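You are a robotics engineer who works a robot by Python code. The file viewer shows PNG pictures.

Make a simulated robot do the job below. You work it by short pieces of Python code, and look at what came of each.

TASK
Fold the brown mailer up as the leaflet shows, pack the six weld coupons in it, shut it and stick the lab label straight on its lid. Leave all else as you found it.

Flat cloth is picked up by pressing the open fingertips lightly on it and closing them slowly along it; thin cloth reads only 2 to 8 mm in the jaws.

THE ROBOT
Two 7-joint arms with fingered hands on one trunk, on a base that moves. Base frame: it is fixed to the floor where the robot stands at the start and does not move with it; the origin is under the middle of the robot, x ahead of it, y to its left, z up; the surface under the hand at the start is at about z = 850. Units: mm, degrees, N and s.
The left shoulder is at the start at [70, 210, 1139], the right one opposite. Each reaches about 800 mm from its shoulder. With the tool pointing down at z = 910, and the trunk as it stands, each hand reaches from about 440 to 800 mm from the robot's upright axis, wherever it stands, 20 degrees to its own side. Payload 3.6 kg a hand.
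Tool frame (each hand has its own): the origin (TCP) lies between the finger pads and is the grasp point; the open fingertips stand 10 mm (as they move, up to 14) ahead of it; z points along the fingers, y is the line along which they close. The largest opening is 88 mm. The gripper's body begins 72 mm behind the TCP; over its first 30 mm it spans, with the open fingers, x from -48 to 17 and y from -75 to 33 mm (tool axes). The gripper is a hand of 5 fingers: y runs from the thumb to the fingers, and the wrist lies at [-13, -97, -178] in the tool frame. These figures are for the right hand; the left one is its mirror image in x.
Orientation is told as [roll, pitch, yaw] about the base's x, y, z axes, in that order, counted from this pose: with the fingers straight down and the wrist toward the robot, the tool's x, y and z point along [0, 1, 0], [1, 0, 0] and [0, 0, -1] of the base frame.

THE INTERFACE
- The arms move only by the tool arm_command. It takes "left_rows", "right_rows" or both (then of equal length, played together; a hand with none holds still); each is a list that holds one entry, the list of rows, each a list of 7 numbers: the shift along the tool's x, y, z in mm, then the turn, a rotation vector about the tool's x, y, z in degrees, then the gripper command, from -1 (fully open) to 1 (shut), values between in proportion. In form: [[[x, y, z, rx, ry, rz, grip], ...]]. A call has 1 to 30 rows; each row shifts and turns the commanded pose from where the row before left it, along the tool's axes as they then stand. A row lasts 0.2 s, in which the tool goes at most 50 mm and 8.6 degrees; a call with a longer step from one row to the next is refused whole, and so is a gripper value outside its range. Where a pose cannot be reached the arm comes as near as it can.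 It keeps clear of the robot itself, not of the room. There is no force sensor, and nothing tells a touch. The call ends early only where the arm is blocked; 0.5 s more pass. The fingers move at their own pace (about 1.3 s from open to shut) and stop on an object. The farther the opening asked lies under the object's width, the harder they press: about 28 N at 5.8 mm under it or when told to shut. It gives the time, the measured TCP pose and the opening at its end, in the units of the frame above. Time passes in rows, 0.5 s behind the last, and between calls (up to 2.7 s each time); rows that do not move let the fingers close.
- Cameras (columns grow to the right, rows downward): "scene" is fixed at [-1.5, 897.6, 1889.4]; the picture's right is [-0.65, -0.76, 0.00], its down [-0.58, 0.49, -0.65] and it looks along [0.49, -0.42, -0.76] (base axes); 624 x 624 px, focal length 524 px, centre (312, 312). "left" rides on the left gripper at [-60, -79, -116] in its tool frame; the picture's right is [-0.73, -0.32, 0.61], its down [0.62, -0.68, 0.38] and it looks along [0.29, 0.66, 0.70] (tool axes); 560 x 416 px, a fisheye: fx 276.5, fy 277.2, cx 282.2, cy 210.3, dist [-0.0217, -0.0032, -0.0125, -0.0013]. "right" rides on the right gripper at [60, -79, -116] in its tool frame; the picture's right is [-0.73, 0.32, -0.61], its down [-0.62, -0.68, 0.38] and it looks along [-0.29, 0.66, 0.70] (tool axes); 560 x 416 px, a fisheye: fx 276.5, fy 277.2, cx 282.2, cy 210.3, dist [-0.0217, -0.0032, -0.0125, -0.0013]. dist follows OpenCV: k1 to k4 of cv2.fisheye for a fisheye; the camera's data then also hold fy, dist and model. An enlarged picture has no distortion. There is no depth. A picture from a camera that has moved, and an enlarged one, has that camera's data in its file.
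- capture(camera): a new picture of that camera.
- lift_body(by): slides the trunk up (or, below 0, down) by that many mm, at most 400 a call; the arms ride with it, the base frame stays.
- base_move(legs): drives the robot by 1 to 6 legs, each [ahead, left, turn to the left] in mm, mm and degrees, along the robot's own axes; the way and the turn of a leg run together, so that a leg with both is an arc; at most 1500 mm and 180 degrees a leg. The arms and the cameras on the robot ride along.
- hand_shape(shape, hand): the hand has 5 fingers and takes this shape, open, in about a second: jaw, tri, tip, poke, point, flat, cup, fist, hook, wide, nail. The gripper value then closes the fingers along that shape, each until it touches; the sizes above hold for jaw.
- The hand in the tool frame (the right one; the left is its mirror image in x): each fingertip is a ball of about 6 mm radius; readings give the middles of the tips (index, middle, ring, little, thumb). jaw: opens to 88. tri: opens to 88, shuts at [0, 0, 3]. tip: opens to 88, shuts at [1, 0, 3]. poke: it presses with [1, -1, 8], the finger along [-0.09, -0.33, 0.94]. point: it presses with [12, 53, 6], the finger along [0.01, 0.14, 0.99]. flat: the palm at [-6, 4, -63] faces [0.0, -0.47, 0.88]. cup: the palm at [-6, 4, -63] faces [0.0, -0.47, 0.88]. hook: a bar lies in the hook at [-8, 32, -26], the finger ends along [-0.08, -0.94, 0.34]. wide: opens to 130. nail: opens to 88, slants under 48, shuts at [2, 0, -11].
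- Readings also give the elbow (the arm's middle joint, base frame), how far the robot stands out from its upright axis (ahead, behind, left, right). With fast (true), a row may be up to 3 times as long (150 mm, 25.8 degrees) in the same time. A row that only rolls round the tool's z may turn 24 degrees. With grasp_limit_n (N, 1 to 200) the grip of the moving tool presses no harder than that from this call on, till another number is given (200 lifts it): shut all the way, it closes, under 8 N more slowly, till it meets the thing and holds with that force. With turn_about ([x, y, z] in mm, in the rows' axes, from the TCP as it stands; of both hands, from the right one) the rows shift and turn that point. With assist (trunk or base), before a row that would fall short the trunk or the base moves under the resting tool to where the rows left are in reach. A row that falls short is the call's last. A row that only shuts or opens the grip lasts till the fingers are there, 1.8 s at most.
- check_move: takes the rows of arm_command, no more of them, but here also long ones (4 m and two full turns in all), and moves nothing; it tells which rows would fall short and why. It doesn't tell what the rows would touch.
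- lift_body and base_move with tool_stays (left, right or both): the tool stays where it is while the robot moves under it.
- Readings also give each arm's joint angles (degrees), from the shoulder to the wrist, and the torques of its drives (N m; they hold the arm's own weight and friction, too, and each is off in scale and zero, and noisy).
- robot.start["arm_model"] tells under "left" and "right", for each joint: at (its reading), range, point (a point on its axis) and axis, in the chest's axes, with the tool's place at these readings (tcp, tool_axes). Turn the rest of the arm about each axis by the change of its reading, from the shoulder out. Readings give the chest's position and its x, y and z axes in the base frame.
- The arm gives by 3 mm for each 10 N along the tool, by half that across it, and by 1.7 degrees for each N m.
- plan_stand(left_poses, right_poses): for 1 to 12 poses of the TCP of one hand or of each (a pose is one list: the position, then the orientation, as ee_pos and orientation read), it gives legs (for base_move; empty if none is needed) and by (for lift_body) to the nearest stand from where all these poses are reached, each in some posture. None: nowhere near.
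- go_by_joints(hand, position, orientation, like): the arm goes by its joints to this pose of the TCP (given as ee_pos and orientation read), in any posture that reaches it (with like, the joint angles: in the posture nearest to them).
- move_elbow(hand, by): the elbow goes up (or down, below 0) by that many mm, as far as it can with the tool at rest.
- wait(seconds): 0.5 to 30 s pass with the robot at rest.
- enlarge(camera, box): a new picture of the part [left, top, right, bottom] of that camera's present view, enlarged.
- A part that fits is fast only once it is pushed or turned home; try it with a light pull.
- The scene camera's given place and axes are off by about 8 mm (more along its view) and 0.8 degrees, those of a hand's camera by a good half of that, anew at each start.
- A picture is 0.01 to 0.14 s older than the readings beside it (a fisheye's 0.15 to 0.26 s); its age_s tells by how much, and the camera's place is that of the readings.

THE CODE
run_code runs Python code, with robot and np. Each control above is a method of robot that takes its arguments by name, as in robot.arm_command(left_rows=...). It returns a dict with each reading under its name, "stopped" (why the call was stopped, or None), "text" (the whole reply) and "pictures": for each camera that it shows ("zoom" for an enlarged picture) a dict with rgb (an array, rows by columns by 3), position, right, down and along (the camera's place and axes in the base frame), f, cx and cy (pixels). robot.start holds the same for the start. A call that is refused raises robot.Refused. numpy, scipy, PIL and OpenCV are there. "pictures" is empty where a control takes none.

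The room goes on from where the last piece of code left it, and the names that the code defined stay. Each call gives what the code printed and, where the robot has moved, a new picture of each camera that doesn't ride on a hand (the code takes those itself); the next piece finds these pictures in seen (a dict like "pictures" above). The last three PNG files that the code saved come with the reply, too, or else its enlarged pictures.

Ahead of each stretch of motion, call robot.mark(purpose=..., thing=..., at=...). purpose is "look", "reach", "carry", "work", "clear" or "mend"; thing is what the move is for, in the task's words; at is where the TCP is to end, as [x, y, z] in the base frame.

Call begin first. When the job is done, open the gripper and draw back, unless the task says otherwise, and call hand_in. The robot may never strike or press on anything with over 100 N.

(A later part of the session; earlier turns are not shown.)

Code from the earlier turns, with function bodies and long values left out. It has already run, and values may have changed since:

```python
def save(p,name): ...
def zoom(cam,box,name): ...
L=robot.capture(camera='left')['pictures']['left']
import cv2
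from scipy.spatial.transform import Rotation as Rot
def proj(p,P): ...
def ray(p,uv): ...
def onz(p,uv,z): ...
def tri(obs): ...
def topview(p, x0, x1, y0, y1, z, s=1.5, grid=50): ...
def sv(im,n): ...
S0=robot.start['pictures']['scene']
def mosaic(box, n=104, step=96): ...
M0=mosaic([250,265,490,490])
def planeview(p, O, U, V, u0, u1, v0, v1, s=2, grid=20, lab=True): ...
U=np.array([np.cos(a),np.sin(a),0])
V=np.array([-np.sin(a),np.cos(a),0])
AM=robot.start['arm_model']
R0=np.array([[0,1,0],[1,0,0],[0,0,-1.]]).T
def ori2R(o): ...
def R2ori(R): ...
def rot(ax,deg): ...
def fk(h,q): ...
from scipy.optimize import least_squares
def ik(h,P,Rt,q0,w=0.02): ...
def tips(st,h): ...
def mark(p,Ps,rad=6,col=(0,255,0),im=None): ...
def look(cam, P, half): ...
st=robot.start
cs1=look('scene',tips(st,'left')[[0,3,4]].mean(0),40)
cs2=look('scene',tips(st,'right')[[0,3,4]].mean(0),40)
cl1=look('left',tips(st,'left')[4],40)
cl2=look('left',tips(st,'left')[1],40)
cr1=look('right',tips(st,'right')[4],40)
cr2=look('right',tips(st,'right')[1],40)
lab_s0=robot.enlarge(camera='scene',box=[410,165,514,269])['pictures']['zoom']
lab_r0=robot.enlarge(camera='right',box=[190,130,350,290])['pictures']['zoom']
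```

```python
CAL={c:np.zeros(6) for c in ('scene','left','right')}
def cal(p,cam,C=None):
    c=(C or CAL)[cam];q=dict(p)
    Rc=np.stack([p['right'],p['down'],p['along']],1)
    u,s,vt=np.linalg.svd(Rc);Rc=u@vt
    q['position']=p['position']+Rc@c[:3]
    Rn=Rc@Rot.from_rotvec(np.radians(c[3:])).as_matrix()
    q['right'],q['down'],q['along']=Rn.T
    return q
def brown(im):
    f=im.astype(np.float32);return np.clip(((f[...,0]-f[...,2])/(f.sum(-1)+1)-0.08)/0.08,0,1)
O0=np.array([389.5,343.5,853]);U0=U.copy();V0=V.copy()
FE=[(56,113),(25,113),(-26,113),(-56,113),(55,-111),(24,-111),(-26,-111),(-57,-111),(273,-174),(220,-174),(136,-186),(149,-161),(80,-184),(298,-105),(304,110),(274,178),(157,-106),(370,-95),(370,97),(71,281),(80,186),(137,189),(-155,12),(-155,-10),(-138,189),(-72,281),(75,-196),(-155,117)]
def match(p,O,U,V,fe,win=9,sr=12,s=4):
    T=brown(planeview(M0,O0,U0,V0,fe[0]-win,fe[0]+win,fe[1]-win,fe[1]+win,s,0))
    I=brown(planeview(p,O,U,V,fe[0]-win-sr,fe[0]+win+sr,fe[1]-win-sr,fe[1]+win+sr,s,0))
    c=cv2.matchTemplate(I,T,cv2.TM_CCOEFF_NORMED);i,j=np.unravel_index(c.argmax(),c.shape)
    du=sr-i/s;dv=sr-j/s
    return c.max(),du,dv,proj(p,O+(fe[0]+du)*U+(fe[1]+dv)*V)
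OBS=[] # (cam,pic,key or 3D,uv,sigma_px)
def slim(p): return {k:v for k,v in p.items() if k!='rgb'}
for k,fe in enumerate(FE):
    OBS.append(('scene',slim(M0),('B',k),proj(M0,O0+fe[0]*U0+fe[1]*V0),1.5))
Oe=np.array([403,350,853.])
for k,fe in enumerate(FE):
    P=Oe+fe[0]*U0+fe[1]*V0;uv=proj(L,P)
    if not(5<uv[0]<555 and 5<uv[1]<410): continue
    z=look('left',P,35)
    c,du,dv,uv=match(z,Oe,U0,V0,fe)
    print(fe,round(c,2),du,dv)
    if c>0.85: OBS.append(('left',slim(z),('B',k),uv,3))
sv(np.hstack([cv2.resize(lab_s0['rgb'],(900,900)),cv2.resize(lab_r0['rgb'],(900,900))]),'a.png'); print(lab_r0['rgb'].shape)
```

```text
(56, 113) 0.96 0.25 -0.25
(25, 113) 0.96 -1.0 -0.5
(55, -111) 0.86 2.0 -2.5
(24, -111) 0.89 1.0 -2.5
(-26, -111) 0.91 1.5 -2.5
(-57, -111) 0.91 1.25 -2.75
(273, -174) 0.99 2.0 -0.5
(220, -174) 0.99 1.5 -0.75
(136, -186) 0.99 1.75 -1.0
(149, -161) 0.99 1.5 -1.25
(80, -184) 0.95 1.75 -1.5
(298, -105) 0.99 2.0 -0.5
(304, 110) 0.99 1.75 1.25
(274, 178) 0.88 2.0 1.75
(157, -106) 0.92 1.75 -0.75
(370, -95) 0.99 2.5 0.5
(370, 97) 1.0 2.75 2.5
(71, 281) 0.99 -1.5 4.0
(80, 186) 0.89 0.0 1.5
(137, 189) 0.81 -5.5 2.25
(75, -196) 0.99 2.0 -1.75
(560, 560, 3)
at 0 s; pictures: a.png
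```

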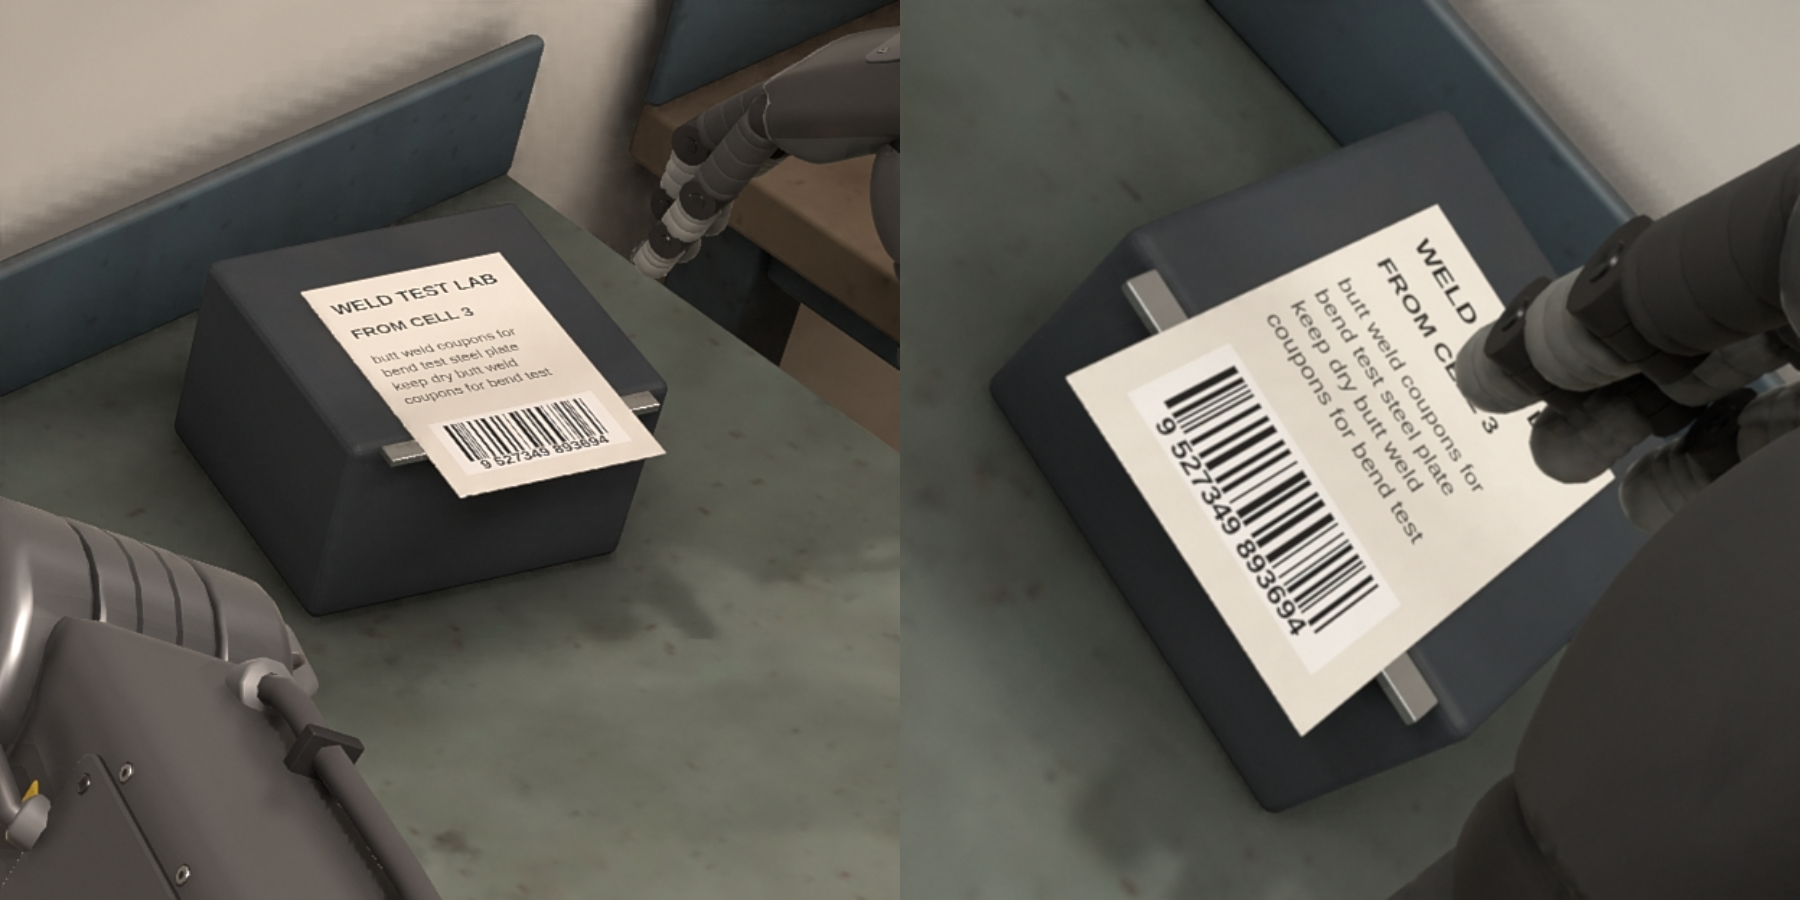

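```python
k1=624/900;k2=560/900
for key,uv in dict(TL=(301,292),TR=(499,252),BL=(462,498),BR=(666,453)).items(): OBS.append(('scene',slim(lab_s0),('P','L'+key),np.array(uv)*k1,1.5))
for key,uv in dict(TL=(538,205),BL=(166,377),BR=(402,737)).items(): OBS.append(('right',slim(lab_r0),('P','L'+key),np.array(uv)*k2,2))
tl=tips(st,'left');tr=tips(st,'right')
for i,uv in {4:(564,474),0:(316,261),1:(275,284),2:(237,297)}.items(): OBS.append(('scene',slim(cs1),('X',tl[i]),np.array(uv,float),5))
for i,uv in {4:(503,460),0:(252,330)}.items(): OBS.append(('scene',slim(cs2),('X',tr[i]),np.array(uv,float),5))
OBS.append(('left',slim(cl1),('X',tl[4]),np.array([257,272.]),12))
for i,uv in {0:(378,200),1:(277,288),2:(153,357)}.items(): OBS.append(('left',slim(cl2),('X',tl[i]),np.array(uv,float),12))
OBS.append(('right',slim(cr1),('X',tr[4]),np.array([318,190.]),12))
for i,uv in {0:(183,165),1:(281,254),2:(396,322)}.items(): OBS.append(('right',slim(cr2),('X',tr[i]),np.array(uv,float),12))
def BA(zprior=(852,5),verbose=True):
    global CAL,PT,ZB
    keys=sorted({o[2] for o in OBS if o[2][0] in 'BP'},key=str)
    x0=list(np.r_[CAL['scene'],CAL['left'],CAL['right'],zprior[0]]);idx={}
    for k in keys:
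        ob=[(cal(o[1],o[0]),o[3]) for o in OBS if o[2][0] in 'BP' and o[2]==k]
        idx[k]=len(x0)
        if k[0]=='B': x0+=list(onz(*ob[0],852)[:2])
        else: x0+=list(tri(ob)[0] if len(ob)>1 else onz(*ob[0],920))
    x0=np.array(x0)
    def pt(x,k):
        if k[0]=='X': return k[1]
        i=idx[k];return np.r_[x[i:i+2],x[18]] if k[0]=='B' else x[i:i+3]
    def f(x):
        C=dict(scene=x[:6],left=x[6:12],right=x[12:18])
        r=[x[:6]/[5,5,8,.5,.5,.5],x[6:12]/[3,3,4,.3,.3,.3],x[12:18]/[3,3,4,.3,.3,.3],[(x[18]-zprior[0])/zprior[1]],(x[19:]-x0[19:])/200]
        for o in OBS: r.append((proj(cal(o[1],o[0],C),pt(x,o[2]))-o[3])/o[4])
        return np.concatenate(r)
    s=least_squares(f,x0,loss='soft_l1');x=s.x
    CAL=dict(scene=x[:6],left=x[6:12],right=x[12:18]);ZB=x[18];PT={k:pt(x,k) for k in keys}
    sd=np.sqrt(np.diag(np.linalg.inv(s.jac.T@s.jac)))
    if verbose:
        print({k:v.round(2) for k,v in CAL.items()},'ZB',ZB.round(1),'sd',sd[:21].round(2),'rms',np.sqrt((s.fun**2).mean()).round(2))
    return s
def boxpose():
    A=np.array([FE[k[1]] for k in PT if k[0]=='B'],float)-[-0.5,1.4];B=np.array([PT[k][:2] for k in PT if k[0]=='B'])
    a=A[:,0]+1j*A[:,1];b=B[:,0]+1j*B[:,1];m=np.sum((b-b.mean())*np.conj(a-a.mean()))/np.sum(abs(a-a.mean())**2)
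    o=b.mean()-m*a.mean();return o.real,o.imag,np.degrees(np.angle(m)),abs(m)
s=BA();print(boxpose());print({k:v.round(1) for k,v in PT.items() if k[0]=='P'})
```

```text
{'scene': array([-2.57, -1.95,  1.79,  0.17, -0.41, -0.39]), 'left': array([-0.3 , -0.02,  1.35,  0.04,  0.46, -0.45]), 'right': array([-0.73,  3.04, -3.15, -0.08, -0.01, -0.03])} ZB 851.5 sd [3.07 2.65 5.11 0.13 0.16 0.13 0.87 0.89 1.15 0.19 0.19 0.14 0.98 1.16
 1.99 0.3  0.26 0.28 2.15 1.33 1.22] rms 0.29
(np.float64(402.6734813289237), np.float64(346.020984431277), np.float64(-7.157694541028819), np.float64(1.004487020500088))
{('P', 'LBL'): array([ 619.3, -185.2,  924.6]), ('P', 'LBR'): array([ 590.3, -255.2,  924.5]), ('P', 'LTL'): array([ 726. , -230. ,  923.9]), ('P', 'LTR'): array([ 696.4, -300.1,  924.2])}
at 0 s; pictures: none, as the robot has not moved
```

```python
def HR(psi,tau=0,rho=0):
    # hand orientation in box frame: yaw psi, tilt tau (fingers lean to the finger side, wrist sinks), side lean rho
    return rot([0,0,1],psi)@rot([1,0,0],rho)@rot([0,1,0],-tau)@R0
print(HR(0,45)[:,2].round(2),HR(90,45)[:,2].round(2))
TH=np.array([0,-50,1.]);IX=np.array([5,49,2.])
def pose(tipP,R,tip): return np.array(tipP,float)-R@tip,R
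PS={'front':pose([-157,-50,6],HR(15,45),TH),'front2':pose([-50,-50,60],HR(30,20),TH),
'lid':pose([235,-176,6],HR(70,45),TH),'lid90':pose([235,-176,6],HR(90,45),TH),'lidup':pose([235,-176,6],HR(-100,-70),IX),'lidtop':pose([30,-120,160],HR(-100,-80),IX),
'side':pose([0,-283,6],HR(90,45),TH),'sideup':pose([0,-283,6],HR(-90,-70),IX),'pinch':pose([0,-115,30],HR(90,0),np.zeros(3)),'hold':pose([0,-30,6],HR(70,10),np.zeros(3)),
'roll':pose([0,-60,90],HR(90,20),TH)}
rs=np.random.RandomState(0)
def best(h,P,R,n=6):
    rg=np.array(AM[h]['range']);b=None
    for i in range(n):
        q0=rg[:,0]+(rg[:,1]-rg[:,0])*rs.uniform(.15,.85,7)
        q,e,m=ik(h,P,R,q0)
        sc=(e>2,-m if e<=2 else e)
        if b is None or sc<b[0]: b=(sc,q,e,m)
    return b[1:]
import time;t0=time.time()
for d,H in [(420,290),(420,430),(480,290),(480,400)]:
    print('stand',d,H)
    for k,(P,R) in PS.items():
        q,e,m=best('right',P+[d,0,-H],R,4);el=fk('right',q)[2][3]-[d,0,-H]
        print('  ',k,q.round(),round(e,1),round(m),'elbow',el.round())
print(time.time()-t0)
```

```text
[ 0.71  0.   -0.71] [ 0.    0.71 -0.71]
stand 420 290
   front [-56.  -5. -29. 144. 163.   7. 171.] 12.1 0 elbow [-592. -171.  100.]
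   front2 [ 62.  44. -82. 142.  16. -74.  68.] 0.1 2 elbow [-140. -405.  181.]
   lid [ 68.  28. -81.  33. -10.  63.  75.] 0.0 18 elbow [ -87. -328.  189.]
   lid90 [ 74.  21. -98.  20.  -0.  81.  70.] 28.2 0 elbow [ -69. -293.  204.]
   lidup [  87.   33. -104.   53.  -50.   63.  -73.] 0.0 18 elbow [ -81. -354.  270.]
   lidtop [ 99.  67. -92. 121. -62.  56. -33.] 0.0 23 elbow [-210. -483.  313.]
   side [ 60.  72. -88.  87.  -8.  71.  65.] 0.0 10 elbow [-244. -493.  230.]
   sideup [ 79.  82. -94. 109. -64.  64. -73.] 0.0 17 elbow [-281. -510.  274.]
   pinch [ 84.  55. -98. 114. -75.  49. 139.] 0.0 30 elbow [-155. -445.  265.]
   hold [ 58.  48. -78. 120.  66. -43.   0.] 0.0 24 elbow [-155. -418.  176.]
   roll [  95.   47. -105.  115.  -51.   30.  130.] 0.0 29 elbow [-124. -417.  302.]
stand 420 430
   front [-40.  16. -34. 120.  73.  22. -79.] 0.1 24 elbow [-527. -278.  185.]
   front2 [  2.  27. -42. 126.  -0. -55.  26.] 0.0 18 elbow [-319. -332.  149.]
   lid [  60.   15. -108.   11.   22.   66.   56.] 31.7 9 elbow [ -94. -264.  272.]
   lid90 [ 57.  14. -45.  11. -52.  77.  62.] 62.2 4 elbow [ -87. -265.  283.]
   lidup [ 65.  17. -77.  19. 112. -67.  89.] 0.2 14 elbow [ -75. -272.  311.]
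   lidtop [ 67.  66. -81. 118. -79.  47. -39.] 0.0 26 elbow [-211. -479.  374.]
   side [ 49.  55. -92.  61.  -5.  78.  48.] 0.1 3 elbow [-202. -445.  298.]
   sideup [ 50.  71. -83.  95. -68.  51. -85.] 0.0 30 elbow [-253. -492.  353.]
   pinch [ 56.  49. -86. 100. -88.  45. 129.] 0.0 36 elbow [-166. -422.  306.]
   hold [  71.   38. -118.  102. -142.   11. -151.] 0.0 21 elbow [-112. -377.  334.]
   roll [ 45.  42. -67. 104.  98. -45. -52.] 0.0 36 elbow [-169. -394.  265.]
stand 480 290
   front [-18.  26. -46. 144. -50. -48.  49.] 0.1 0 elbow [-479. -324.   12.]
   front2 [ 81.  44. -97. 130.  21. -60.  76.] 0.0 14 elbow [-174. -401.  248.]
   lid [ 70.  15. -67.  11. -25.  66.  75.] 29.4 9 elbow [-124. -265.  198.]
   lid90 [ 70.  14. -47.  11. -50.  79.  75.] 63.4 2 elbow [-122. -266.  206.]
   lidup [ 78.  12. -54.  11.  88. -79.  94.] 13.1 2 elbow [-110. -250.  246.]
   lidtop [101.  59. -96. 106. -57.  57. -41.] 0.0 24 elbow [-234. -459.  323.]
   side [ 68.  61. -93.  71.  -6.  77.  66.] 0.1 4 elbow [-252. -465.  223.]
   sideup [  85.   71. -100.   95.  120.  -65.  103.] 0.0 16 elbow [-287. -492.  276.]
   pinch [  86.   48. -100.   99.  -66.   51.  129.] 0.0 30 elbow [-186. -418.  271.]
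   hold [ 62.  42. -77. 106.  77. -43. -12.] 0.0 38 elbow [-193. -396.  180.]
   roll [ 89.  42. -98. 100. -47.  39. 123.] 0.0 42 elbow [-165. -394.  283.]
stand 480 400
   front [-27.  20. -37. 123. -74. -28.  74.] 0.0 21 elbow [-526. -297.  127.]
   front2 [ 26.  34. -56. 120.   8. -56.  41.] 0.0 24 elbow [-280. -364.  169.]
   lid [ 60.  13. -56.  11. -32.  59.  66.] 57.1 9 elbow [-141. -257.  264.]
   lid90 [  67.   14. -106.   11.    9.   68.   60.] 88.2 9 elbow [-136. -260.  273.]
   lidup [ 70.  12. -73.  11. -73.  64. -90.] 30.0 9 elbow [-122. -245.  303.]
   lidtop [ 79.  59. -88. 106. -69.  50. -45.] 0.0 31 elbow [-233. -458.  366.]
   side [  59.   49. -100.   52.   -0.   81.   52.] 5.2 0 elbow [-224. -424.  282.]
   sideup [ 66.  65. -93.  85. -62.  57. -86.] 0.0 24 elbow [-270. -475.  334.]
   pinch [ 67.  43. -92.  89. -74.  47. 122.] 0.0 34 elbow [-189. -400.  305.]
   hold [  29.   28.  -47.   94. -115.   53.  145.] 0.0 27 elbow [-259. -337.  165.]
   roll [ 54.  37. -68.  92. 107. -50. -57.] 0.0 31 elbow [-194. -372.  256.]
19.879140377044678
at 0 s; pictures: none, as the robot has not moved
```

```python
from scipy.spatial.transform import Slerp
ZT=850.0
BOX=dict(o=np.array([402.7,346.0,ZT]),a=-7.16)
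def RB(): return rot([0,0,1],BOX['a'])
def b2w(P): return BOX['o']+np.asarray(P,float)@RB().T
def w2b(P): return (np.asarray(P,float)-BOX['o'])@RB()
ST=dict(robot.start)
CMD={}
def meas(h,s=None):
    s=s or ST;return np.array(s[h+'_ee_pos'],float),ori2R(s[h+'_orientation'])
def sync(h): CMD[h]=meas(h)
sync('left');sync('right');GR={'left':-1.,'right':-1.}
def ang(Ra,Rb): return np.degrees(Rot.from_matrix(Ra.T@Rb).magnitude())
def slerp(Ra,Rb,t): return Ra@Rot.from_rotvec(Rot.from_matrix(Ra.T@Rb).as_rotvec()*t).as_matrix()
def torows(P,R,seq):
    rows=[]
    for Pn,Rn,g in seq:
        rows.append([float(x) for x in np.r_[R.T@(Pn-P),np.degrees(Rot.from_matrix(R.T@Rn).as_rotvec()),g]]);P,R=Pn,Rn
    return rows
def W(P,R): return b2w(P),RB()@R
def chk_virtual(h,poses,d,H):
    # as if the robot stood at d before the box with the chest H over the bench
    c=np.array(ST['chest position']);seq=[(np.array(P)+[d,0,-H]+c,R,-1) for P,R in poses]
    return robot.check_move(**{h+'_rows':[torows(*CMD[h],seq)]})['text']
for d,H in [(420,370),(440,340),(400,400)]:
    print('==',d,H)
    for nm,ps in dict(front45=[pose([-157,-50,40],HR(0,45),TH),pose([-157,-50,6],HR(0,45),TH)],
        front25=[pose([-157,-50,40],HR(0,25),TH),pose([-157,-50,6],HR(0,25),TH)],
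        lid20=[pose([235,-176,6],HR(80,20),TH)],lid40=[pose([235,-176,6],HR(70,40),TH)],side=[pose([0,-283,6],HR(85,35),TH)]).items():
        print(nm,chk_virtual('right',ps,d,H).split('\nright fing')[0])
```

```text
== 420 370
front45 right hand would fall short: row 1, 2 (row 1: joint 4, 6 at its end (1 is at the shoulder); short by 210.0 mm and 27.0 degrees; another posture of the arm reaches the last pose; with assist the robot looks for a place from which the rows are in reach)
front25 right hand would fall short: row 1, 2 (row 1: joint 4, 6 at its end (1 is at the shoulder); short by 172.0 mm and 13.0 degrees; another posture of the arm reaches the last pose; with assist the robot looks for a place from which the rows are in reach)
lid20 right hand would fall short: row 1 (row 1: joint 7 at its end (1 is at the shoulder); short by 151.0 mm and 45.0 degrees; the last pose is in reach with the trunk moved by -100.0 mm; with assist the robot looks for a place from which the rows are in reach)
lid40 right hand would fall short: row 1 (row 1: the arm is stretched; short by 10.0 mm and 3.0 degrees; the last pose is in reach with the trunk moved by -50.0 mm; with assist the robot looks for a place from which the rows are in reach)
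side right hand would fall short: row 1 (row 1: joint 7 at its end (1 is at the shoulder); short by 141.0 mm and 52.0 degrees; another posture of the arm reaches the last pose; with assist the robot looks for a place from which the rows are in reach)
== 440 340
front45 right hand would fall short: row 1, 2 (row 1: joint 4, 6 at its end (1 is at the shoulder); short by 186.0 mm and 26.0 degrees; another posture of the arm reaches the last pose; with assist the robot looks for a place from which the rows are in reach)
front25 right hand would fall short: row 1, 2 (row 1: joint 4, 6 at its end (1 is at the shoulder); short by 147.0 mm and 12.0 degrees; another posture of the arm reaches the last pose; with assist the robot looks for a place from which the rows are in reach)
lid20 right hand would fall short: row 1 (row 1: joint 7 at its end (1 is at the shoulder); short by 146.0 mm and 46.0 degrees; no clear posture reaches the last pose from here; it does with the base 100.0 mm ahead and 0.0 to the left; it does with the tool turned by [-5.0, -28.0, -10.0] degrees about the base axes; with assist the robot looks for a place from which the rows are in reach)
lid40 right hand would fall short: row 1 (row 1: the arm is stretched; short by 13.0 mm and 4.0 degrees; the last pose is in reach with the trunk moved by -100.0 mm; with assist the robot looks for a place from which the rows are in reach)
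side right hand would fall short: row 1 (row 1: joint 7 at its end (1 is at the shoulder); short by 122.0 mm and 52.0 degrees; another posture of the arm reaches the last pose; with assist the robot looks for a place from which the rows are in reach)
== 400 400
front45 right hand would fall short: row 1, 2 (row 1: joint 4, 6 at its end (1 is at the shoulder); short by 234.0 mm and 29.0 degrees; another posture of the arm reaches the last pose; with assist the robot looks for a place from which the rows are in reach)
front25 right hand would fall short: row 1, 2 (row 1: joint 4, 6 at its end (1 is at the shoulder); short by 198.0 mm and 14.0 degrees; another posture of the arm reaches the last pose; with assist the robot looks for a place from which the rows are in reach)
lid20 right hand would fall short: row 1 (row 1: joint 7 at its end (1 is at the shoulder); short by 156.0 mm and 44.0 degrees; the last pose is in reach with the trunk moved by -50.0 mm; with assist the robot looks for a place from which the rows are in reach)
lid40 right hand would fall short: row 1 (row 1: the arm is stretched; short by 7.0 mm and 2.0 degrees; the last pose is in reach with the trunk moved by -150.0 mm; with assist the robot looks for a place from which the rows are in reach)
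side right hand would fall short: row 1 (row 1: joint 7 at its end (1 is at the shoulder); short by 161.0 mm and 51.0 degrees; another posture of the arm reaches the last pose; with assist the robot looks for a place from which the rows are in reach)
at 0 s; pictures: scene
```

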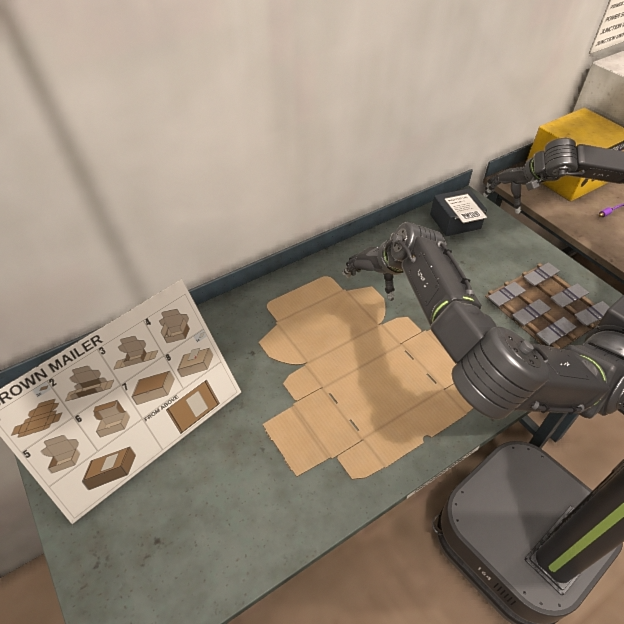

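```python
def upd(r,show=True):
    global ST
    ST=r
    if r.get('stopped'): print('STOPPED',r['stopped'])
    if show:
        for h in ('left','right'):
            P,R=meas(h);print(h,'box',w2b(P).round(1),'ori',np.round(r[h+'_orientation'],1),'open',r[h+'_opening'],'q',np.round(r[h+'_joint angles']),'dev',(RB().T@(P-CMD[h][0])).round(1),round(ang(R,CMD[h][1]),1))
    return r
robot.mark(purpose='reach',thing='brown mailer',at=[420,100,1130])
r=upd(robot.base_move(legs=[[-126,407,-7.2]]));print(r['robot x, y, heading'])
r=upd(robot.lift_body(by=110))
sync('left');sync('right')
r=upd(robot.hand_shape(shape='nail',hand='right'));print(r['text'])
```

```text
left box [-11.1 320.5 249.8] ori [-0.2  0.1 -6.8] open 87.8 q [-14. 125.  22. 114.  99. -51.  42.] dev [-113.2  342.2   -0.7] 6.8
right box [  38.4 -214.7  170. ] ori [-0.1  0.1 -6.7] open 87.8 q [  85.   57.  -73.  112. -118.   81. -126.] dev [-174.4  333.2    1. ] 6.7
[-100.1, 412.4, -7.0]
left box [-11.2 319.  360.1] ori [-0.2  0.1 -6.8] open 87.8 q [-14. 124.  22. 114.  98. -51.  42.] dev [-113.3  340.6  109.6] 6.8
right box [  39.5 -215.6  278.5] ori [ 0.   0.1 -6.8] open 87.8 q [  85.   57.  -73.  112. -118.   81. -126.] dev [-173.3  332.3  109.5] 6.8
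left box [-11.4 319.  360.6] ori [-0.2  0.1 -6.8] open 87.8 q [-14. 125.  22. 114.  98. -51.  42.] dev [-0.2 -0.   0.5] 0.0
right box [  37.6 -215.2  279. ] ori [ 0.   0.1 -6.8] open 88.0 q [  85.   57.  -73.  112. -118.   81. -126.] dev [-1.9  0.4  0.5] 0.0
t: 5.9
left_ee_pos: [431.1, 663.9, 1210.6]
left_orientation: [-0.2, 0.1, -6.8]
left_opening: 87.8
left_shape: jaw
left_fingertips: [[-4.8, 49.1, 2.7], [8.5, 50.3, 3.0], [23.0, 49.9, 0.4], [36.0, 48.2, -15.5], [-0.1, -50.1, 0.9]]
left_joint angles: [-14.1, 124.6, 21.6, 113.5, 98.5, -50.8, 42.0]
left_joint torques: [7.63, 6.46, 5.35, -2.45, -0.19, 0.35, 0.06]
left_elbow: [91.1, 849.6, 1421.2]
right_ee_pos: [413.2, 127.8, 1129.0]
right_orientation: [0.0, 0.1, -6.8]
right_opening: 88.0
right_shape: nail
right_fingertips: [[1.3, 49.4, 3.3], [-6.7, -2.4, -38.0], [-21.2, -6.4, -41.4], [-31.0, -7.2, -47.5], [0.3, -49.7, 1.9]]
right_joint angles: [85.2, 56.9, -73.0, 112.3, -117.5, 81.1, -125.8]
right_joint torques: [10.12, 1.51, 6.86, -0.05, -0.49, -0.28, 0.05]
right_elbow: [103.8, -65.6, 1241.3]
trunk travel left (down, up): [-785.0, 155.0]
robot x, y, heading: [-100.1, 412.4, -7.0]
stands out: [603.0, 267.0, 536.0, 523.0]
chest position: [-100.0, 412.6, 1250.2]
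chest axes: [[0.993, -0.118, -0.0024], [0.118, 0.993, -0.0002], [0.0024, -0.0001, 1.0]]
at 6 s; pictures: scene
```

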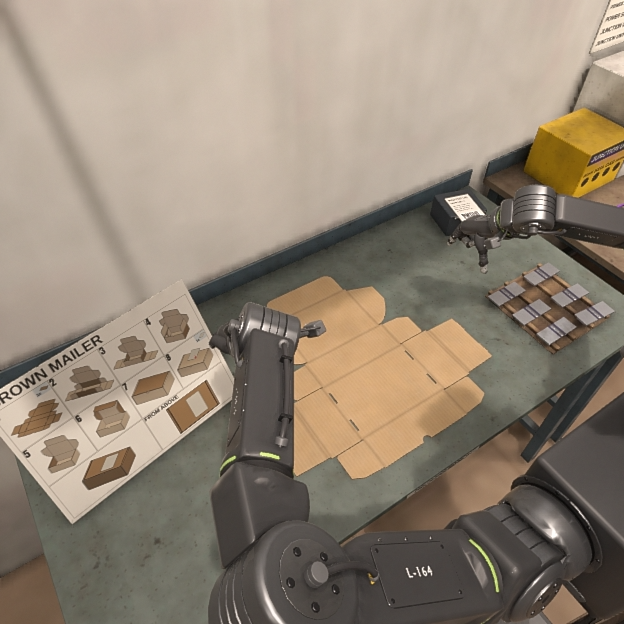

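```python
def cap(cam): return robot.capture(camera=cam)['pictures'][cam]
def addblank(cam,thr=0.9,half=35):
    p=cap(cam);n=0;a=BOX['a'];Ub=RB()[:,0];Vb=RB()[:,1];Oe=b2w([0.5,-1.4,ZB-ZT])
    for k,fe in enumerate(FE):
        P=Oe+fe[0]*Ub+fe[1]*Vb;uv=proj(cal(p,cam),P)
        if not(12<uv[0]<548 and 12<uv[1]<404) or np.hypot(*(uv-[282,210]))>280: continue
        d=np.linalg.norm(P-p['position'])
        z=look(cam,P,int(np.clip(276*30/d,half,90)))
        c,du,dv,uv=match(cal(z,cam),Oe,Ub,Vb,fe,sr=8)
        if c>thr and max(abs(du),abs(dv))<7:
            OBS.append((cam,slim(z),('B',k),uv,max(2,0.5*z['f']/d)));n+=1;print(cam,fe,round(c,2),du,dv)
    return p
pl=addblank('left');pr=addblank('right')
sv(np.hstack([pl['rgb'],pr['rgb']]),'a.png')
c1=look('scene',meas('right')[0]+[-40,0,70],52);c2=look('scene',meas('left')[0]+[-40,-10,90],80)
sv(np.hstack([mark(cal(c1,'scene'),tips(ST,'right')),mark(cal(c2,'scene'),tips(ST,'left'))]),'b.png')
print(proj(cal(c1,'scene'),tips(ST,'right')).round())
cou_s1=robot.enlarge(camera='scene',box=[480,235,620,375])['pictures']['zoom']
```

```text
left (56, 113) 0.97 0.5 -3.0
left (25, 113) 0.98 -0.25 -2.75
left (-26, 113) 0.99 0.0 -2.75
left (-56, 113) 0.99 -0.25 -2.5
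left (273, -174) 0.98 2.25 -6.0
left (220, -174) 0.99 1.5 -5.25
left (136, -186) 0.99 1.5 -5.5
left (149, -161) 0.98 1.25 -5.75
left (298, -105) 1.0 2.25 -5.0
left (304, 110) 0.99 1.75 -3.5
left (274, 178) 0.99 1.5 -3.0
left (370, -95) 1.0 3.25 -5.0
left (370, 97) 1.0 2.5 -3.75
left (71, 281) 0.99 0.0 -2.25
left (80, 186) 0.94 0.25 -2.75
left (137, 189) 1.0 0.5 -2.75
left (-138, 189) 0.98 -0.25 -1.75
left (-72, 281) 0.99 0.0 -2.0
left (-155, 117) 0.99 -0.5 -2.25
right (273, -174) 1.0 1.0 -4.5
right (220, -174) 0.99 0.25 -4.25
right (136, -186) 0.99 1.5 -3.75
right (149, -161) 0.99 1.25 -4.25
right (80, -184) 0.94 1.75 -4.0
right (298, -105) 0.99 0.5 -5.0
right (157, -106) 0.95 1.25 -4.5
right (370, -95) 1.0 0.25 -4.75
right (370, 97) 0.99 -1.25 -6.5
right (75, -196) 0.99 1.75 -4.25
[[108. 359.]
 [254. 345.]
 [295. 328.]
 [322. 305.]
 [311. 517.]]
at 6 s; pictures: a.png, b.png
```

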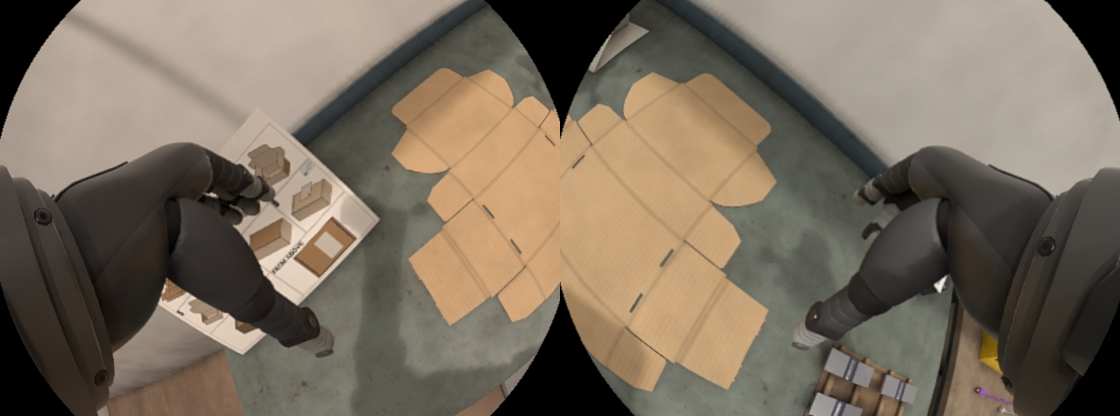

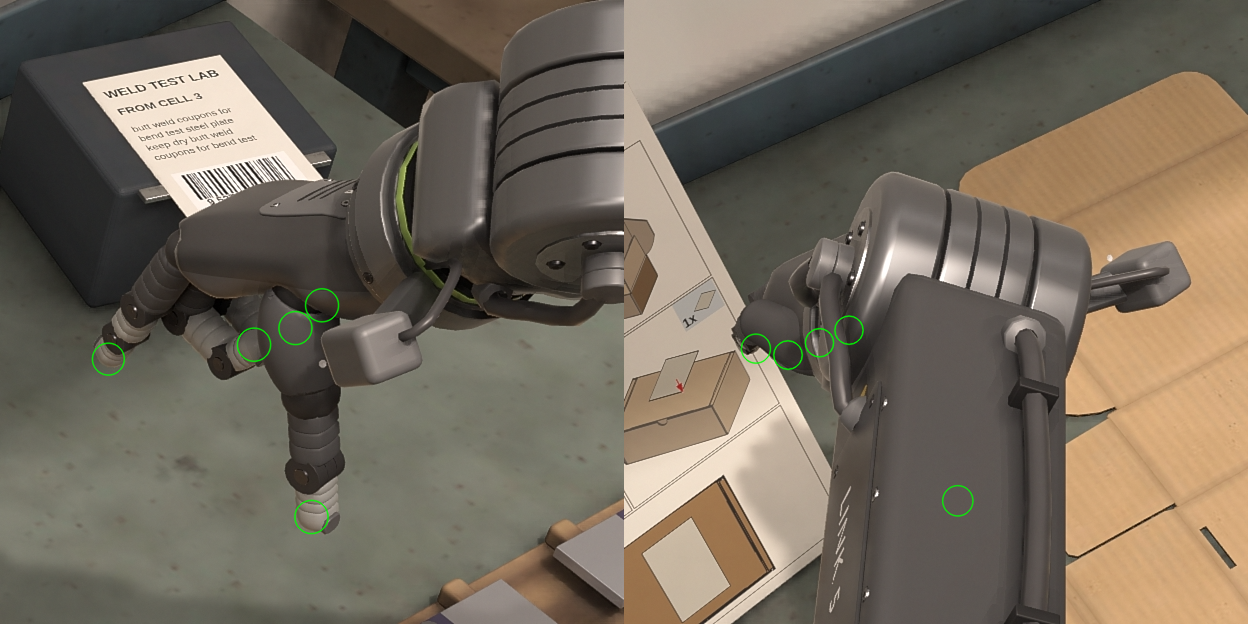

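```python
tr=tips(ST,'right')
OBS.append(('scene',slim(c1),('X',tr[4]),np.array([317,514.]),4))
OBS.append(('scene',slim(c1),('X',tr[0]),np.array([110,356.]),4))
s=BA();bp=boxpose();print(bp);print({k:v.round(1) for k,v in PT.items() if k[0]=='P'})
for o in OBS:
    if o[2][0]=='X': print(o[0],(proj(cal(o[1],o[0]),o[2][1])-o[3]).round(1))
res={}
for o in OBS:
    if o[2][0]=='B': res.setdefault((o[0],tuple(o[1]['position'].round())),[]).append((onz(cal(o[1],o[0]),o[3],ZB)-PT[o[2]])[:2])
for k,v in res.items(): print(k,np.mean(v,0).round(2),np.std(v,0).round(2))
```

```text
{'scene': array([-3.14, -1.66,  9.42,  0.19, -0.32, -0.51]), 'left': array([ 0.4 , -0.56,  1.05, -0.16,  0.33, -0.4 ]), 'right': array([ 0.51,  2.88, -6.22,  0.18, -0.52,  0.2 ])} ZB 854.6 sd [2.17 2.28 1.73 0.11 0.1  0.09 0.75 0.7  0.92 0.12 0.11 0.07 0.97 1.
 1.47 0.13 0.17 0.17 0.87 0.85 0.77] rms 0.36
(np.float64(401.9854581086066), np.float64(345.83696063561246), np.float64(-7.080300814467294), np.float64(0.9961807502890814))
{('P', 'LBL'): array([ 618.4, -182.6,  926.3]), ('P', 'LBR'): array([ 589.7, -253. ,  925.5]), ('P', 'LTL'): array([ 724.3, -226.9,  925.9]), ('P', 'LTR'): array([ 699.6, -304.7,  919.5])}
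scene [-0.6 -2.2]
scene [-2.8  0.7]
scene [-0.6 -1.7]
scene [-0.4  3.8]
scene [ 4.3 -0.7]
scene [ 8.2 -1.8]
left [-11.2 -13. ]
left [-5.9  3.6]
left [-2.9 -6. ]
left [2.9 7.4]
right [ 6.  -6.7]
right [ 2.7 11.2]
right [4.1 7.7]
right [-1.8  7.7]
scene [-2.   3.4]
scene [0.6 2.2]
('scene', (np.float64(-2.0), np.float64(898.0), np.float64(1889.0))) [-0.   -0.01] [0.19 0.19]
('left', (np.float64(421.0), np.float64(254.0), np.float64(1217.0))) [0.08 0.09] [0.23 0.42]
('left', (np.float64(346.0), np.float64(615.0), np.float64(1328.0))) [ 0.03 -0.07] [0.16 0.19]
('right', (np.float64(344.0), np.float64(195.0), np.float64(1245.0))) [-0.   -0.01] [0.16 0.09]
at 6 s; pictures: none, as the robot has not moved
```

```python
ZT=852.7;BOX=dict(o=np.array([402.0,345.8,ZT]),a=-7.08)
def chest(): return np.array(ST['chest position'],float),np.array(ST['chest axes'],float).T
def ikb(h,P,R,q0=None,n=5):
    c,A=chest();Pw,Rw=W(P,R);Pc=A.T@(Pw-c);Rc=A.T@Rw
    q,e,m=ik(h,Pc,Rc,np.array(q0,float)) if q0 is not None else best(h,Pc,Rc,n)
    return q,round(e,1),round(m),w2b(c+A@fk(h,q)[2][3]).round()
q=[10,25,-50,123,-20,-45,50]
for P,R in [pose([-175,-55,100],HR(5,20),np.array([0,-28,0])),pose([-160,-55,6],HR(5,20),np.array([0,-28,0])),pose([-160,-55,6],HR(5,35),np.array([0,-28,0])),pose([-120,-55,50],HR(5,30),np.array([0,-28,0])),pose([-50,-55,55],HR(5,30),np.array([0,-28,0]))]:
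    r=ikb('right',P,R,q);q=r[0];print(q.round(),r[1:])
for psi in (-60,-75,-90):
    r=ikb('left',[0,50,10],HR(psi),[50,45,-75,105,90,-45,-20]);print(r[0].round(),r[1:])
def chk(**kw):
    a={h+'_rows':[torows(*CMD[h],[(*W(P,R),GR[h]) for P,R in v])] for h,v in kw.items()}
    return robot.check_move(**a)['text']
print(chk(left=[([0,120,150],HR(-60)),([0,50,60],HR(-75)),([0,50,10],HR(-75))]))
print(chk(right=[pose([-175,-55,100],HR(5,20),np.array([0,-28,0]))]))
```

```text
[-24.  -3. -32. 143. -31. -67.  13.] (np.float64(0.1), 1, array([-541., -173.,  109.]))
[-21.  10. -34. 127. -33. -55.  35.] (np.float64(0.0), 17, array([-522., -242.,  103.]))
[-20.  20. -42. 124. -59. -47.  64.] (np.float64(0.0), 20, array([-519., -293.,  113.]))
[-16.  11. -34. 129. -37. -53.  38.] (np.float64(0.0), 15, array([-496., -248.,   98.]))
[ -3.  10. -32. 120. -28. -54.  36.] (np.float64(0.0), 24, array([-427., -241.,   92.]))
[ 55.  34. -80.  91.  64. -44.  -5.] (np.float64(0.0), 37, array([-216.,  364.,  248.]))
[ 58.  32. -81.  85.  83. -46. -32.] (np.float64(0.0), 35, array([-206.,  356.,  256.]))
[ 62.  29. -85.  77.  98. -51. -55.] (np.float64(0.0), 30, array([-191.,  341.,  267.]))
left hand would fall short: row 2, 3 (row 2: joint 1, 2 at its end (1 is at the shoulder); short by 84.0 mm and 11.0 degrees; another posture of the arm reaches the last pose; with assist the robot looks for a place from which the rows are in reach)
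left fingertips at the last pose, as now bent (base frame): [[409.0, 348.0, 861.0], [423.0, 349.0, 860.0], [437.0, 350.0, 863.0], [450.0, 354.0, 879.0], [400.0, 446.0, 862.0]]
right hand would fall short: row 1 (row 1: joint 4, 6 at its end (1 is at the shoulder); short by 93.0 mm and 6.0 degrees; another posture of the arm reaches the last pose; with assist the robot looks for a place from which the rows are in reach)
right fingertips at the last pose, as now bent (base frame): [[292.0, 311.0, 979.0], [229.0, 306.0, 998.0], [225.0, 292.0, 1001.0], [222.0, 282.0, 1005.0], [199.0, 314.0, 946.0]]
at 6 s; pictures: scene
```

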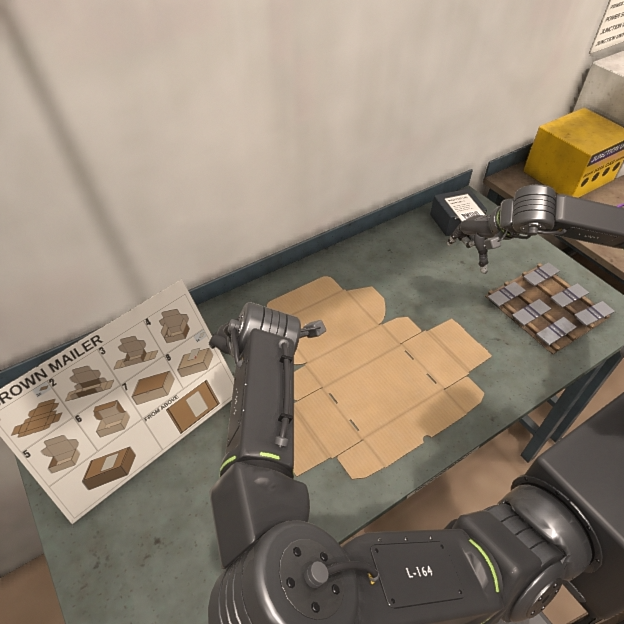

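```python
def jpath(h,q1,q0=None,n=8):
    q0=np.array(ST[h+'_joint angles']) if q0 is None else q0;c,A=chest()
    for t in np.linspace(0,1,n+1):
        p,R,pts,_=fk(h,q0+(q1-q0)*t);print(round(t,2),'tcp',w2b(c+A@p).round(),'wrist',w2b(c+A@pts[5]).round(),'elbow',w2b(c+A@pts[3]).round())
PL=([0,60,80],HR(-75));ql=ikb('left',*PL,[58,32,-81,85,83,-46,-32]);print(ql);jpath('left',ql[0])
PR=pose([-170,-70,70],HR(5,30),np.array([0,-28,0]));qr=ikb('right',*PR,[-20,20,-42,124,-59,-47,64]);print(qr);jpath('right',qr[0])
```

```text
(array([ 68.56380739,  37.3903962 , -85.38038354,  93.114496  ,
        87.87437269, -48.10126243, -25.86343333]), np.float64(0.0), 33, array([-197.,  379.,  304.]))
0.0 tcp [-14. 319. 360.] wrist [-111.  331.  538.] elbow [-371.  462.  569.]
0.12 tcp [-25. 391. 335.] wrist [-125.  409.  510.] elbow [-405.  494.  523.]
0.25 tcp [-34. 425. 286.] wrist [-133.  459.  460.] elbow [-421.  515.  466.]
0.38 tcp [-34. 419. 226.] wrist [-127.  475.  397.] elbow [-416.  522.  407.]
0.5 tcp [-23. 375. 169.] wrist [-105.  455.  336.] elbow [-391.  516.  353.]
0.62 tcp [ -8. 302. 126.] wrist [-74. 403. 290.] elbow [-350.  497.  312.]
0.75 tcp [  3. 216. 101.] wrist [-42. 329. 263.] elbow [-299.  466.  289.]
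0.88 tcp [  5. 130.  87.] wrist [-20. 243. 254.] elbow [-246.  426.  287.]
1.0 tcp [-0. 60. 80.] wrist [-13. 157. 258.] elbow [-197.  379.  304.]
(array([-25.11095446,  13.86801054, -35.03853621, 138.88827336,
       -40.46940178, -53.10318647,  37.14824037]), np.float64(0.0), 5, array([-544., -264.,  114.]))
0.0 tcp [  35. -216.  279.] wrist [ -62. -229.  457.] elbow [-246. -447.  390.]
0.12 tcp [-10. -81. 232.] wrist [ -70. -190.  393.] elbow [-232. -428.  340.]
0.25 tcp [-71.  20. 239.] wrist [ -93. -157.  336.] elbow [-235. -408.  285.]
0.38 tcp [-110.   72.  279.] wrist [-125. -131.  289.] elbow [-254. -386.  229.]
0.5 tcp [-110.   75.  315.] wrist [-163. -111.  253.] elbow [-290. -363.  178.]
0.62 tcp [-86.  44. 312.] wrist [-202.  -98.  226.] elbow [-342. -340.  137.]
0.75 tcp [-68.   1. 259.] wrist [-242.  -91.  208.] elbow [-404. -315.  111.]
0.88 tcp [-85. -40. 174.] wrist [-280.  -91.  196.] elbow [-474. -289.  103.]
1.0 tcp [-146.  -68.   84.] wrist [-317.  -95.  190.] elbow [-544. -264.  114.]
at 6 s; pictures: none, as the robot has not moved
```

```python
def gj(h,P,R,like):
    Pw,Rw=W(P,R)
    r=robot.go_by_joints(hand=h,position=[float(x) for x in Pw],orientation=[float(x) for x in R2ori(Rw)],like=[float(x) for x in like])
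    CMD[h]=(Pw,Rw);return upd(r)
def mk(purpose,thing,P): robot.mark(purpose=purpose,thing=thing,at=[round(float(x),1) for x in b2w(P)])
mk('reach','front wall of the brown mailer',PR[0]);gj('right',*PR,qr[0])
mk('reach','base of the brown mailer',PL[0]);gj('left',*PL,ql[0])
print(ST['chest position'],ST['t'])
pl=addblank('left');pr=addblank('right')
sv(np.hstack([pl['rgb'],pr['rgb']]),'a.png')
```

```text
left box [-10.1 321.5 357.4] ori [-0.2  0.1 -6.8] open 87.8 q [-15. 125.  22. 113.  99. -51.  42.] dev [0.  2.2 0. ] 0.0
right box [-144.9  -66.8   82.6] ori [ -0.2 -29.8  -2.2] open 88.0 q [-25.  14. -36. 139. -41. -54.  38.] dev [ 1.   1.1 -1.4] 0.3
left box [ 1.3 59.8 78.7] ori [  0.   -0.1 -82.2] open 87.8 q [ 68.  37. -84.  94.  87. -49. -26.] dev [ 1.3 -0.2 -1.3] 0.2
right box [-144.5  -68.1   84.3] ori [  0.  -29.7  -2. ] open 88.0 q [-25.  14. -36. 140. -40. -54.  37.] dev [ 1.3 -0.2  0.3] 0.3
[-100.9, 413.2, 1247.6] 12.3
left (56, 113) 0.92 -4.25 -2.0
left (-26, 113) 0.94 -3.25 -1.75
left (-56, 113) 0.94 -3.75 -1.75
left (136, -186) 1.0 -2.75 -2.75
left (80, -184) 0.97 -3.0 -2.25
left (304, 110) 0.99 -2.25 -2.25
left (370, 97) 1.0 0.0 -2.5
left (-155, 12) 0.99 -2.25 -0.75
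left (-155, -10) 0.97 -2.25 -0.5
left (75, -196) 0.99 -3.25 -2.0
right (24, -111) 0.94 -4.0 2.75
right (-26, -111) 0.91 -6.0 2.5
right (-57, -111) 0.95 -2.5 2.25
right (136, -186) 0.93 -6.25 4.75
right (149, -161) 0.99 -6.5 4.0
right (274, 178) 0.98 -6.25 0.25
right (71, 281) 0.97 -3.75 0.0
right (80, 186) 0.96 -3.75 -0.25
right (137, 189) 0.98 -4.25 0.0
right (-155, 12) 0.97 -2.75 -0.25
right (-155, -10) 0.98 -2.5 -0.75
right (-155, 117) 0.98 -2.5 -1.75
at 12 s; pictures: scene, a.png
```

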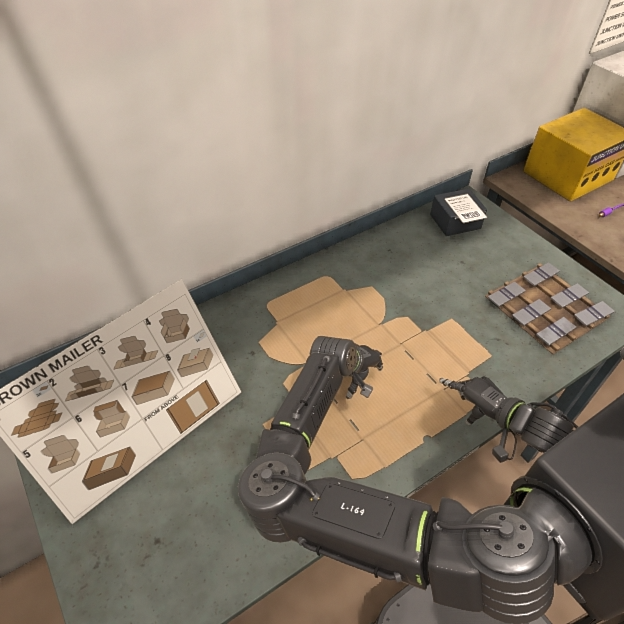

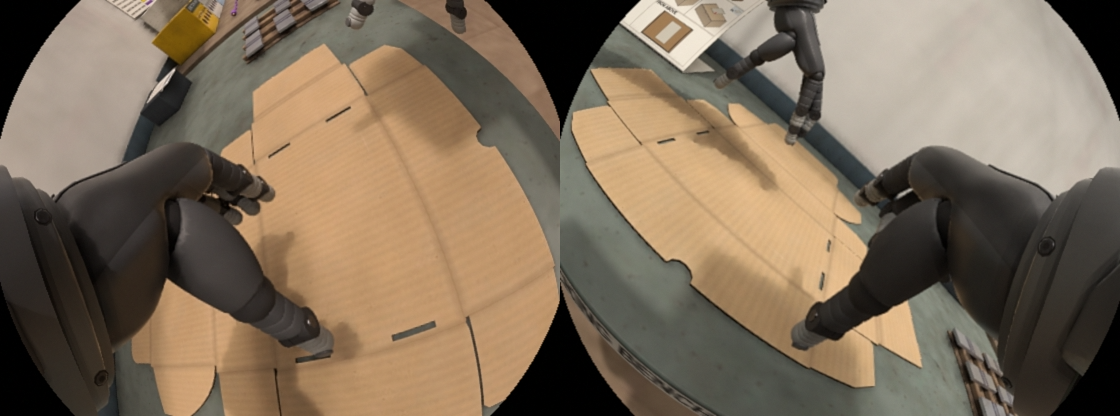

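```python
def BA(zprior=(852,4),verbose=True):
    global CAL,PT,ZB
    keys=sorted({o[2] for o in OBS if o[2][0] in 'BP'},key=str)
    x0=list(np.r_[CAL['scene'],CAL['left'],CAL['right'],zprior[0]]);idx={}
    sk=lambda o:(o[0],tuple(o[1]['position'].round(1)))
    shots=sorted({sk(o) for o in OBS if o[0]!='scene'},key=str);sidx={}
    for s_ in shots: sidx[s_]=len(x0);x0+=[0]*6
    n0=len(x0)
    for k in keys:
        ob=[(cal(o[1],o[0]),o[3]) for o in OBS if o[2][0] in 'BP' and o[2]==k]
        idx[k]=len(x0)
        if k[0]=='B': x0+=list(onz(*ob[0],852)[:2])
        else: x0+=list(tri(ob)[0] if len(ob)>1 else onz(*ob[0],925))
    x0=np.array(x0)
    def pt(x,k):
        if k[0] in 'XY': return k[1]
        i=idx[k];return np.r_[x[i:i+2],x[18]] if k[0]=='B' else x[i:i+3]
    base=[]
    for o in OBS:
        Rc=np.stack([o[1]['right'],o[1]['down'],o[1]['along']],1);u,s,vt=np.linalg.svd(Rc);base.append(u@vt)
    base=np.array(base);pos=np.array([o[1]['position'] for o in OBS]);uv=np.array([o[3] for o in OBS]);sg=np.array([o[4] for o in OBS],float)
    ff=np.array([o[1]['f'] for o in OBS]);cc=np.array([[o[1]['cx'],o[1]['cy']] for o in OBS])
    ci=np.array([dict(scene=0,left=6,right=12)[o[0]] for o in OBS])
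    own=np.array([o[0]=='scene' or o[2][0]=='X' for o in OBS]);si=np.array([0 if w else sidx[sk(o)] for o,w in zip(OBS,own)])
    def f(x):
        r=[x[:6]/[5,5,8,.5,.5,.5],x[6:12]/[3,3,4,.3,.3,.3],x[12:18]/[3,3,4,.3,.3,.3],[(x[18]-zprior[0])/zprior[1]],(x[19:n0].reshape(-1,6)/[.7,.7,.7,.12,.12,.12]).ravel(),(x[n0:]-x0[n0:])/200]
        c=x[ci[:,None]+np.arange(6)]+x[si[:,None]+np.arange(6)]*(~own)[:,None]
        P=np.array([pt(x,o[2]) for o in OBS])
        d=np.einsum('nji,nj->ni',base,P-pos)-c[:,:3]
        d=Rot.from_rotvec(-np.radians(c[:,3:])).apply(d)
        r.append(((cc+ff[:,None]*d[:,:2]/d[:,2:]-uv)/sg[:,None]).ravel())
        return np.concatenate(r)
    s=least_squares(f,x0,loss='soft_l1');x=s.x
    CAL=dict(scene=x[:6],left=x[6:12],right=x[12:18]);ZB=x[18];PT={k:pt(x,k) for k in keys}
    sd=np.sqrt(np.diag(np.linalg.inv(s.jac.T@s.jac)))
    if verbose:
        print({k:v.round(2) for k,v in CAL.items()},'ZB',ZB.round(1),'sd',sd[:19].round(2),'rms',np.sqrt((s.fun**2).mean()).round(2))
        for s_ in shots: print(s_[0],x[sidx[s_]:sidx[s_]+6].round(2))
    return s
s=BA();print(boxpose())
tl=tips(ST,'left');tr=tips(ST,'right')
d1=look('scene',tr[0],30);d2=look('right',tl[0],35);d3=look('right',tl[4],35);d4=look('left',tr[0],35);d5=look('left',tr[4],35);d6=look('scene',tl[0],30)
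rs5=lambda im:cv2.resize(im,(560,560))
sv(np.vstack([np.hstack([rs5(mark(cal(d1,'scene'),tr)),mark(cal(d2,'right'),tl),mark(cal(d3,'right'),tl)]),np.hstack([mark(cal(d4,'left'),tr),mark(cal(d5,'left'),tr),rs5(mark(cal(d6,'scene'),tl))])]),'a.png')
```

```text
{'scene': array([-4.13, -2.17,  5.58,  0.12, -0.29, -0.54]), 'left': array([-1.06,  0.12,  2.64, -0.16,  0.62, -0.5 ]), 'right': array([ 0.08,  2.45, -6.5 , -0.1 , -0.32,  0.03])} ZB 851.6 sd [2.51 2.23 2.27 0.11 0.12 0.09 0.62 0.69 1.04 0.12 0.12 0.11 0.74 0.78
 1.14 0.14 0.15 0.11 1.04] rms 0.42
left [-0.88  2.23  0.33 -0.09  0.04 -0.06]
left [-0.05  0.19  0.07 -0.06 -0.06  0.06]
left [ 0.4  -0.08 -0.69  0.03  0.05 -0.05]
right [-0.   -0.03  0.04 -0.06  0.01  0.01]
right [-0.01 -0.05 -0.4   0.07 -0.04 -0.  ]
right [-0.09  0.06  0.   -0.01 -0.01 -0.01]
(np.float64(401.6863542023457), np.float64(345.18835375780554), np.float64(-7.069498561391983), np.float64(1.001105630769513))
at 12 s; pictures: a.png
```

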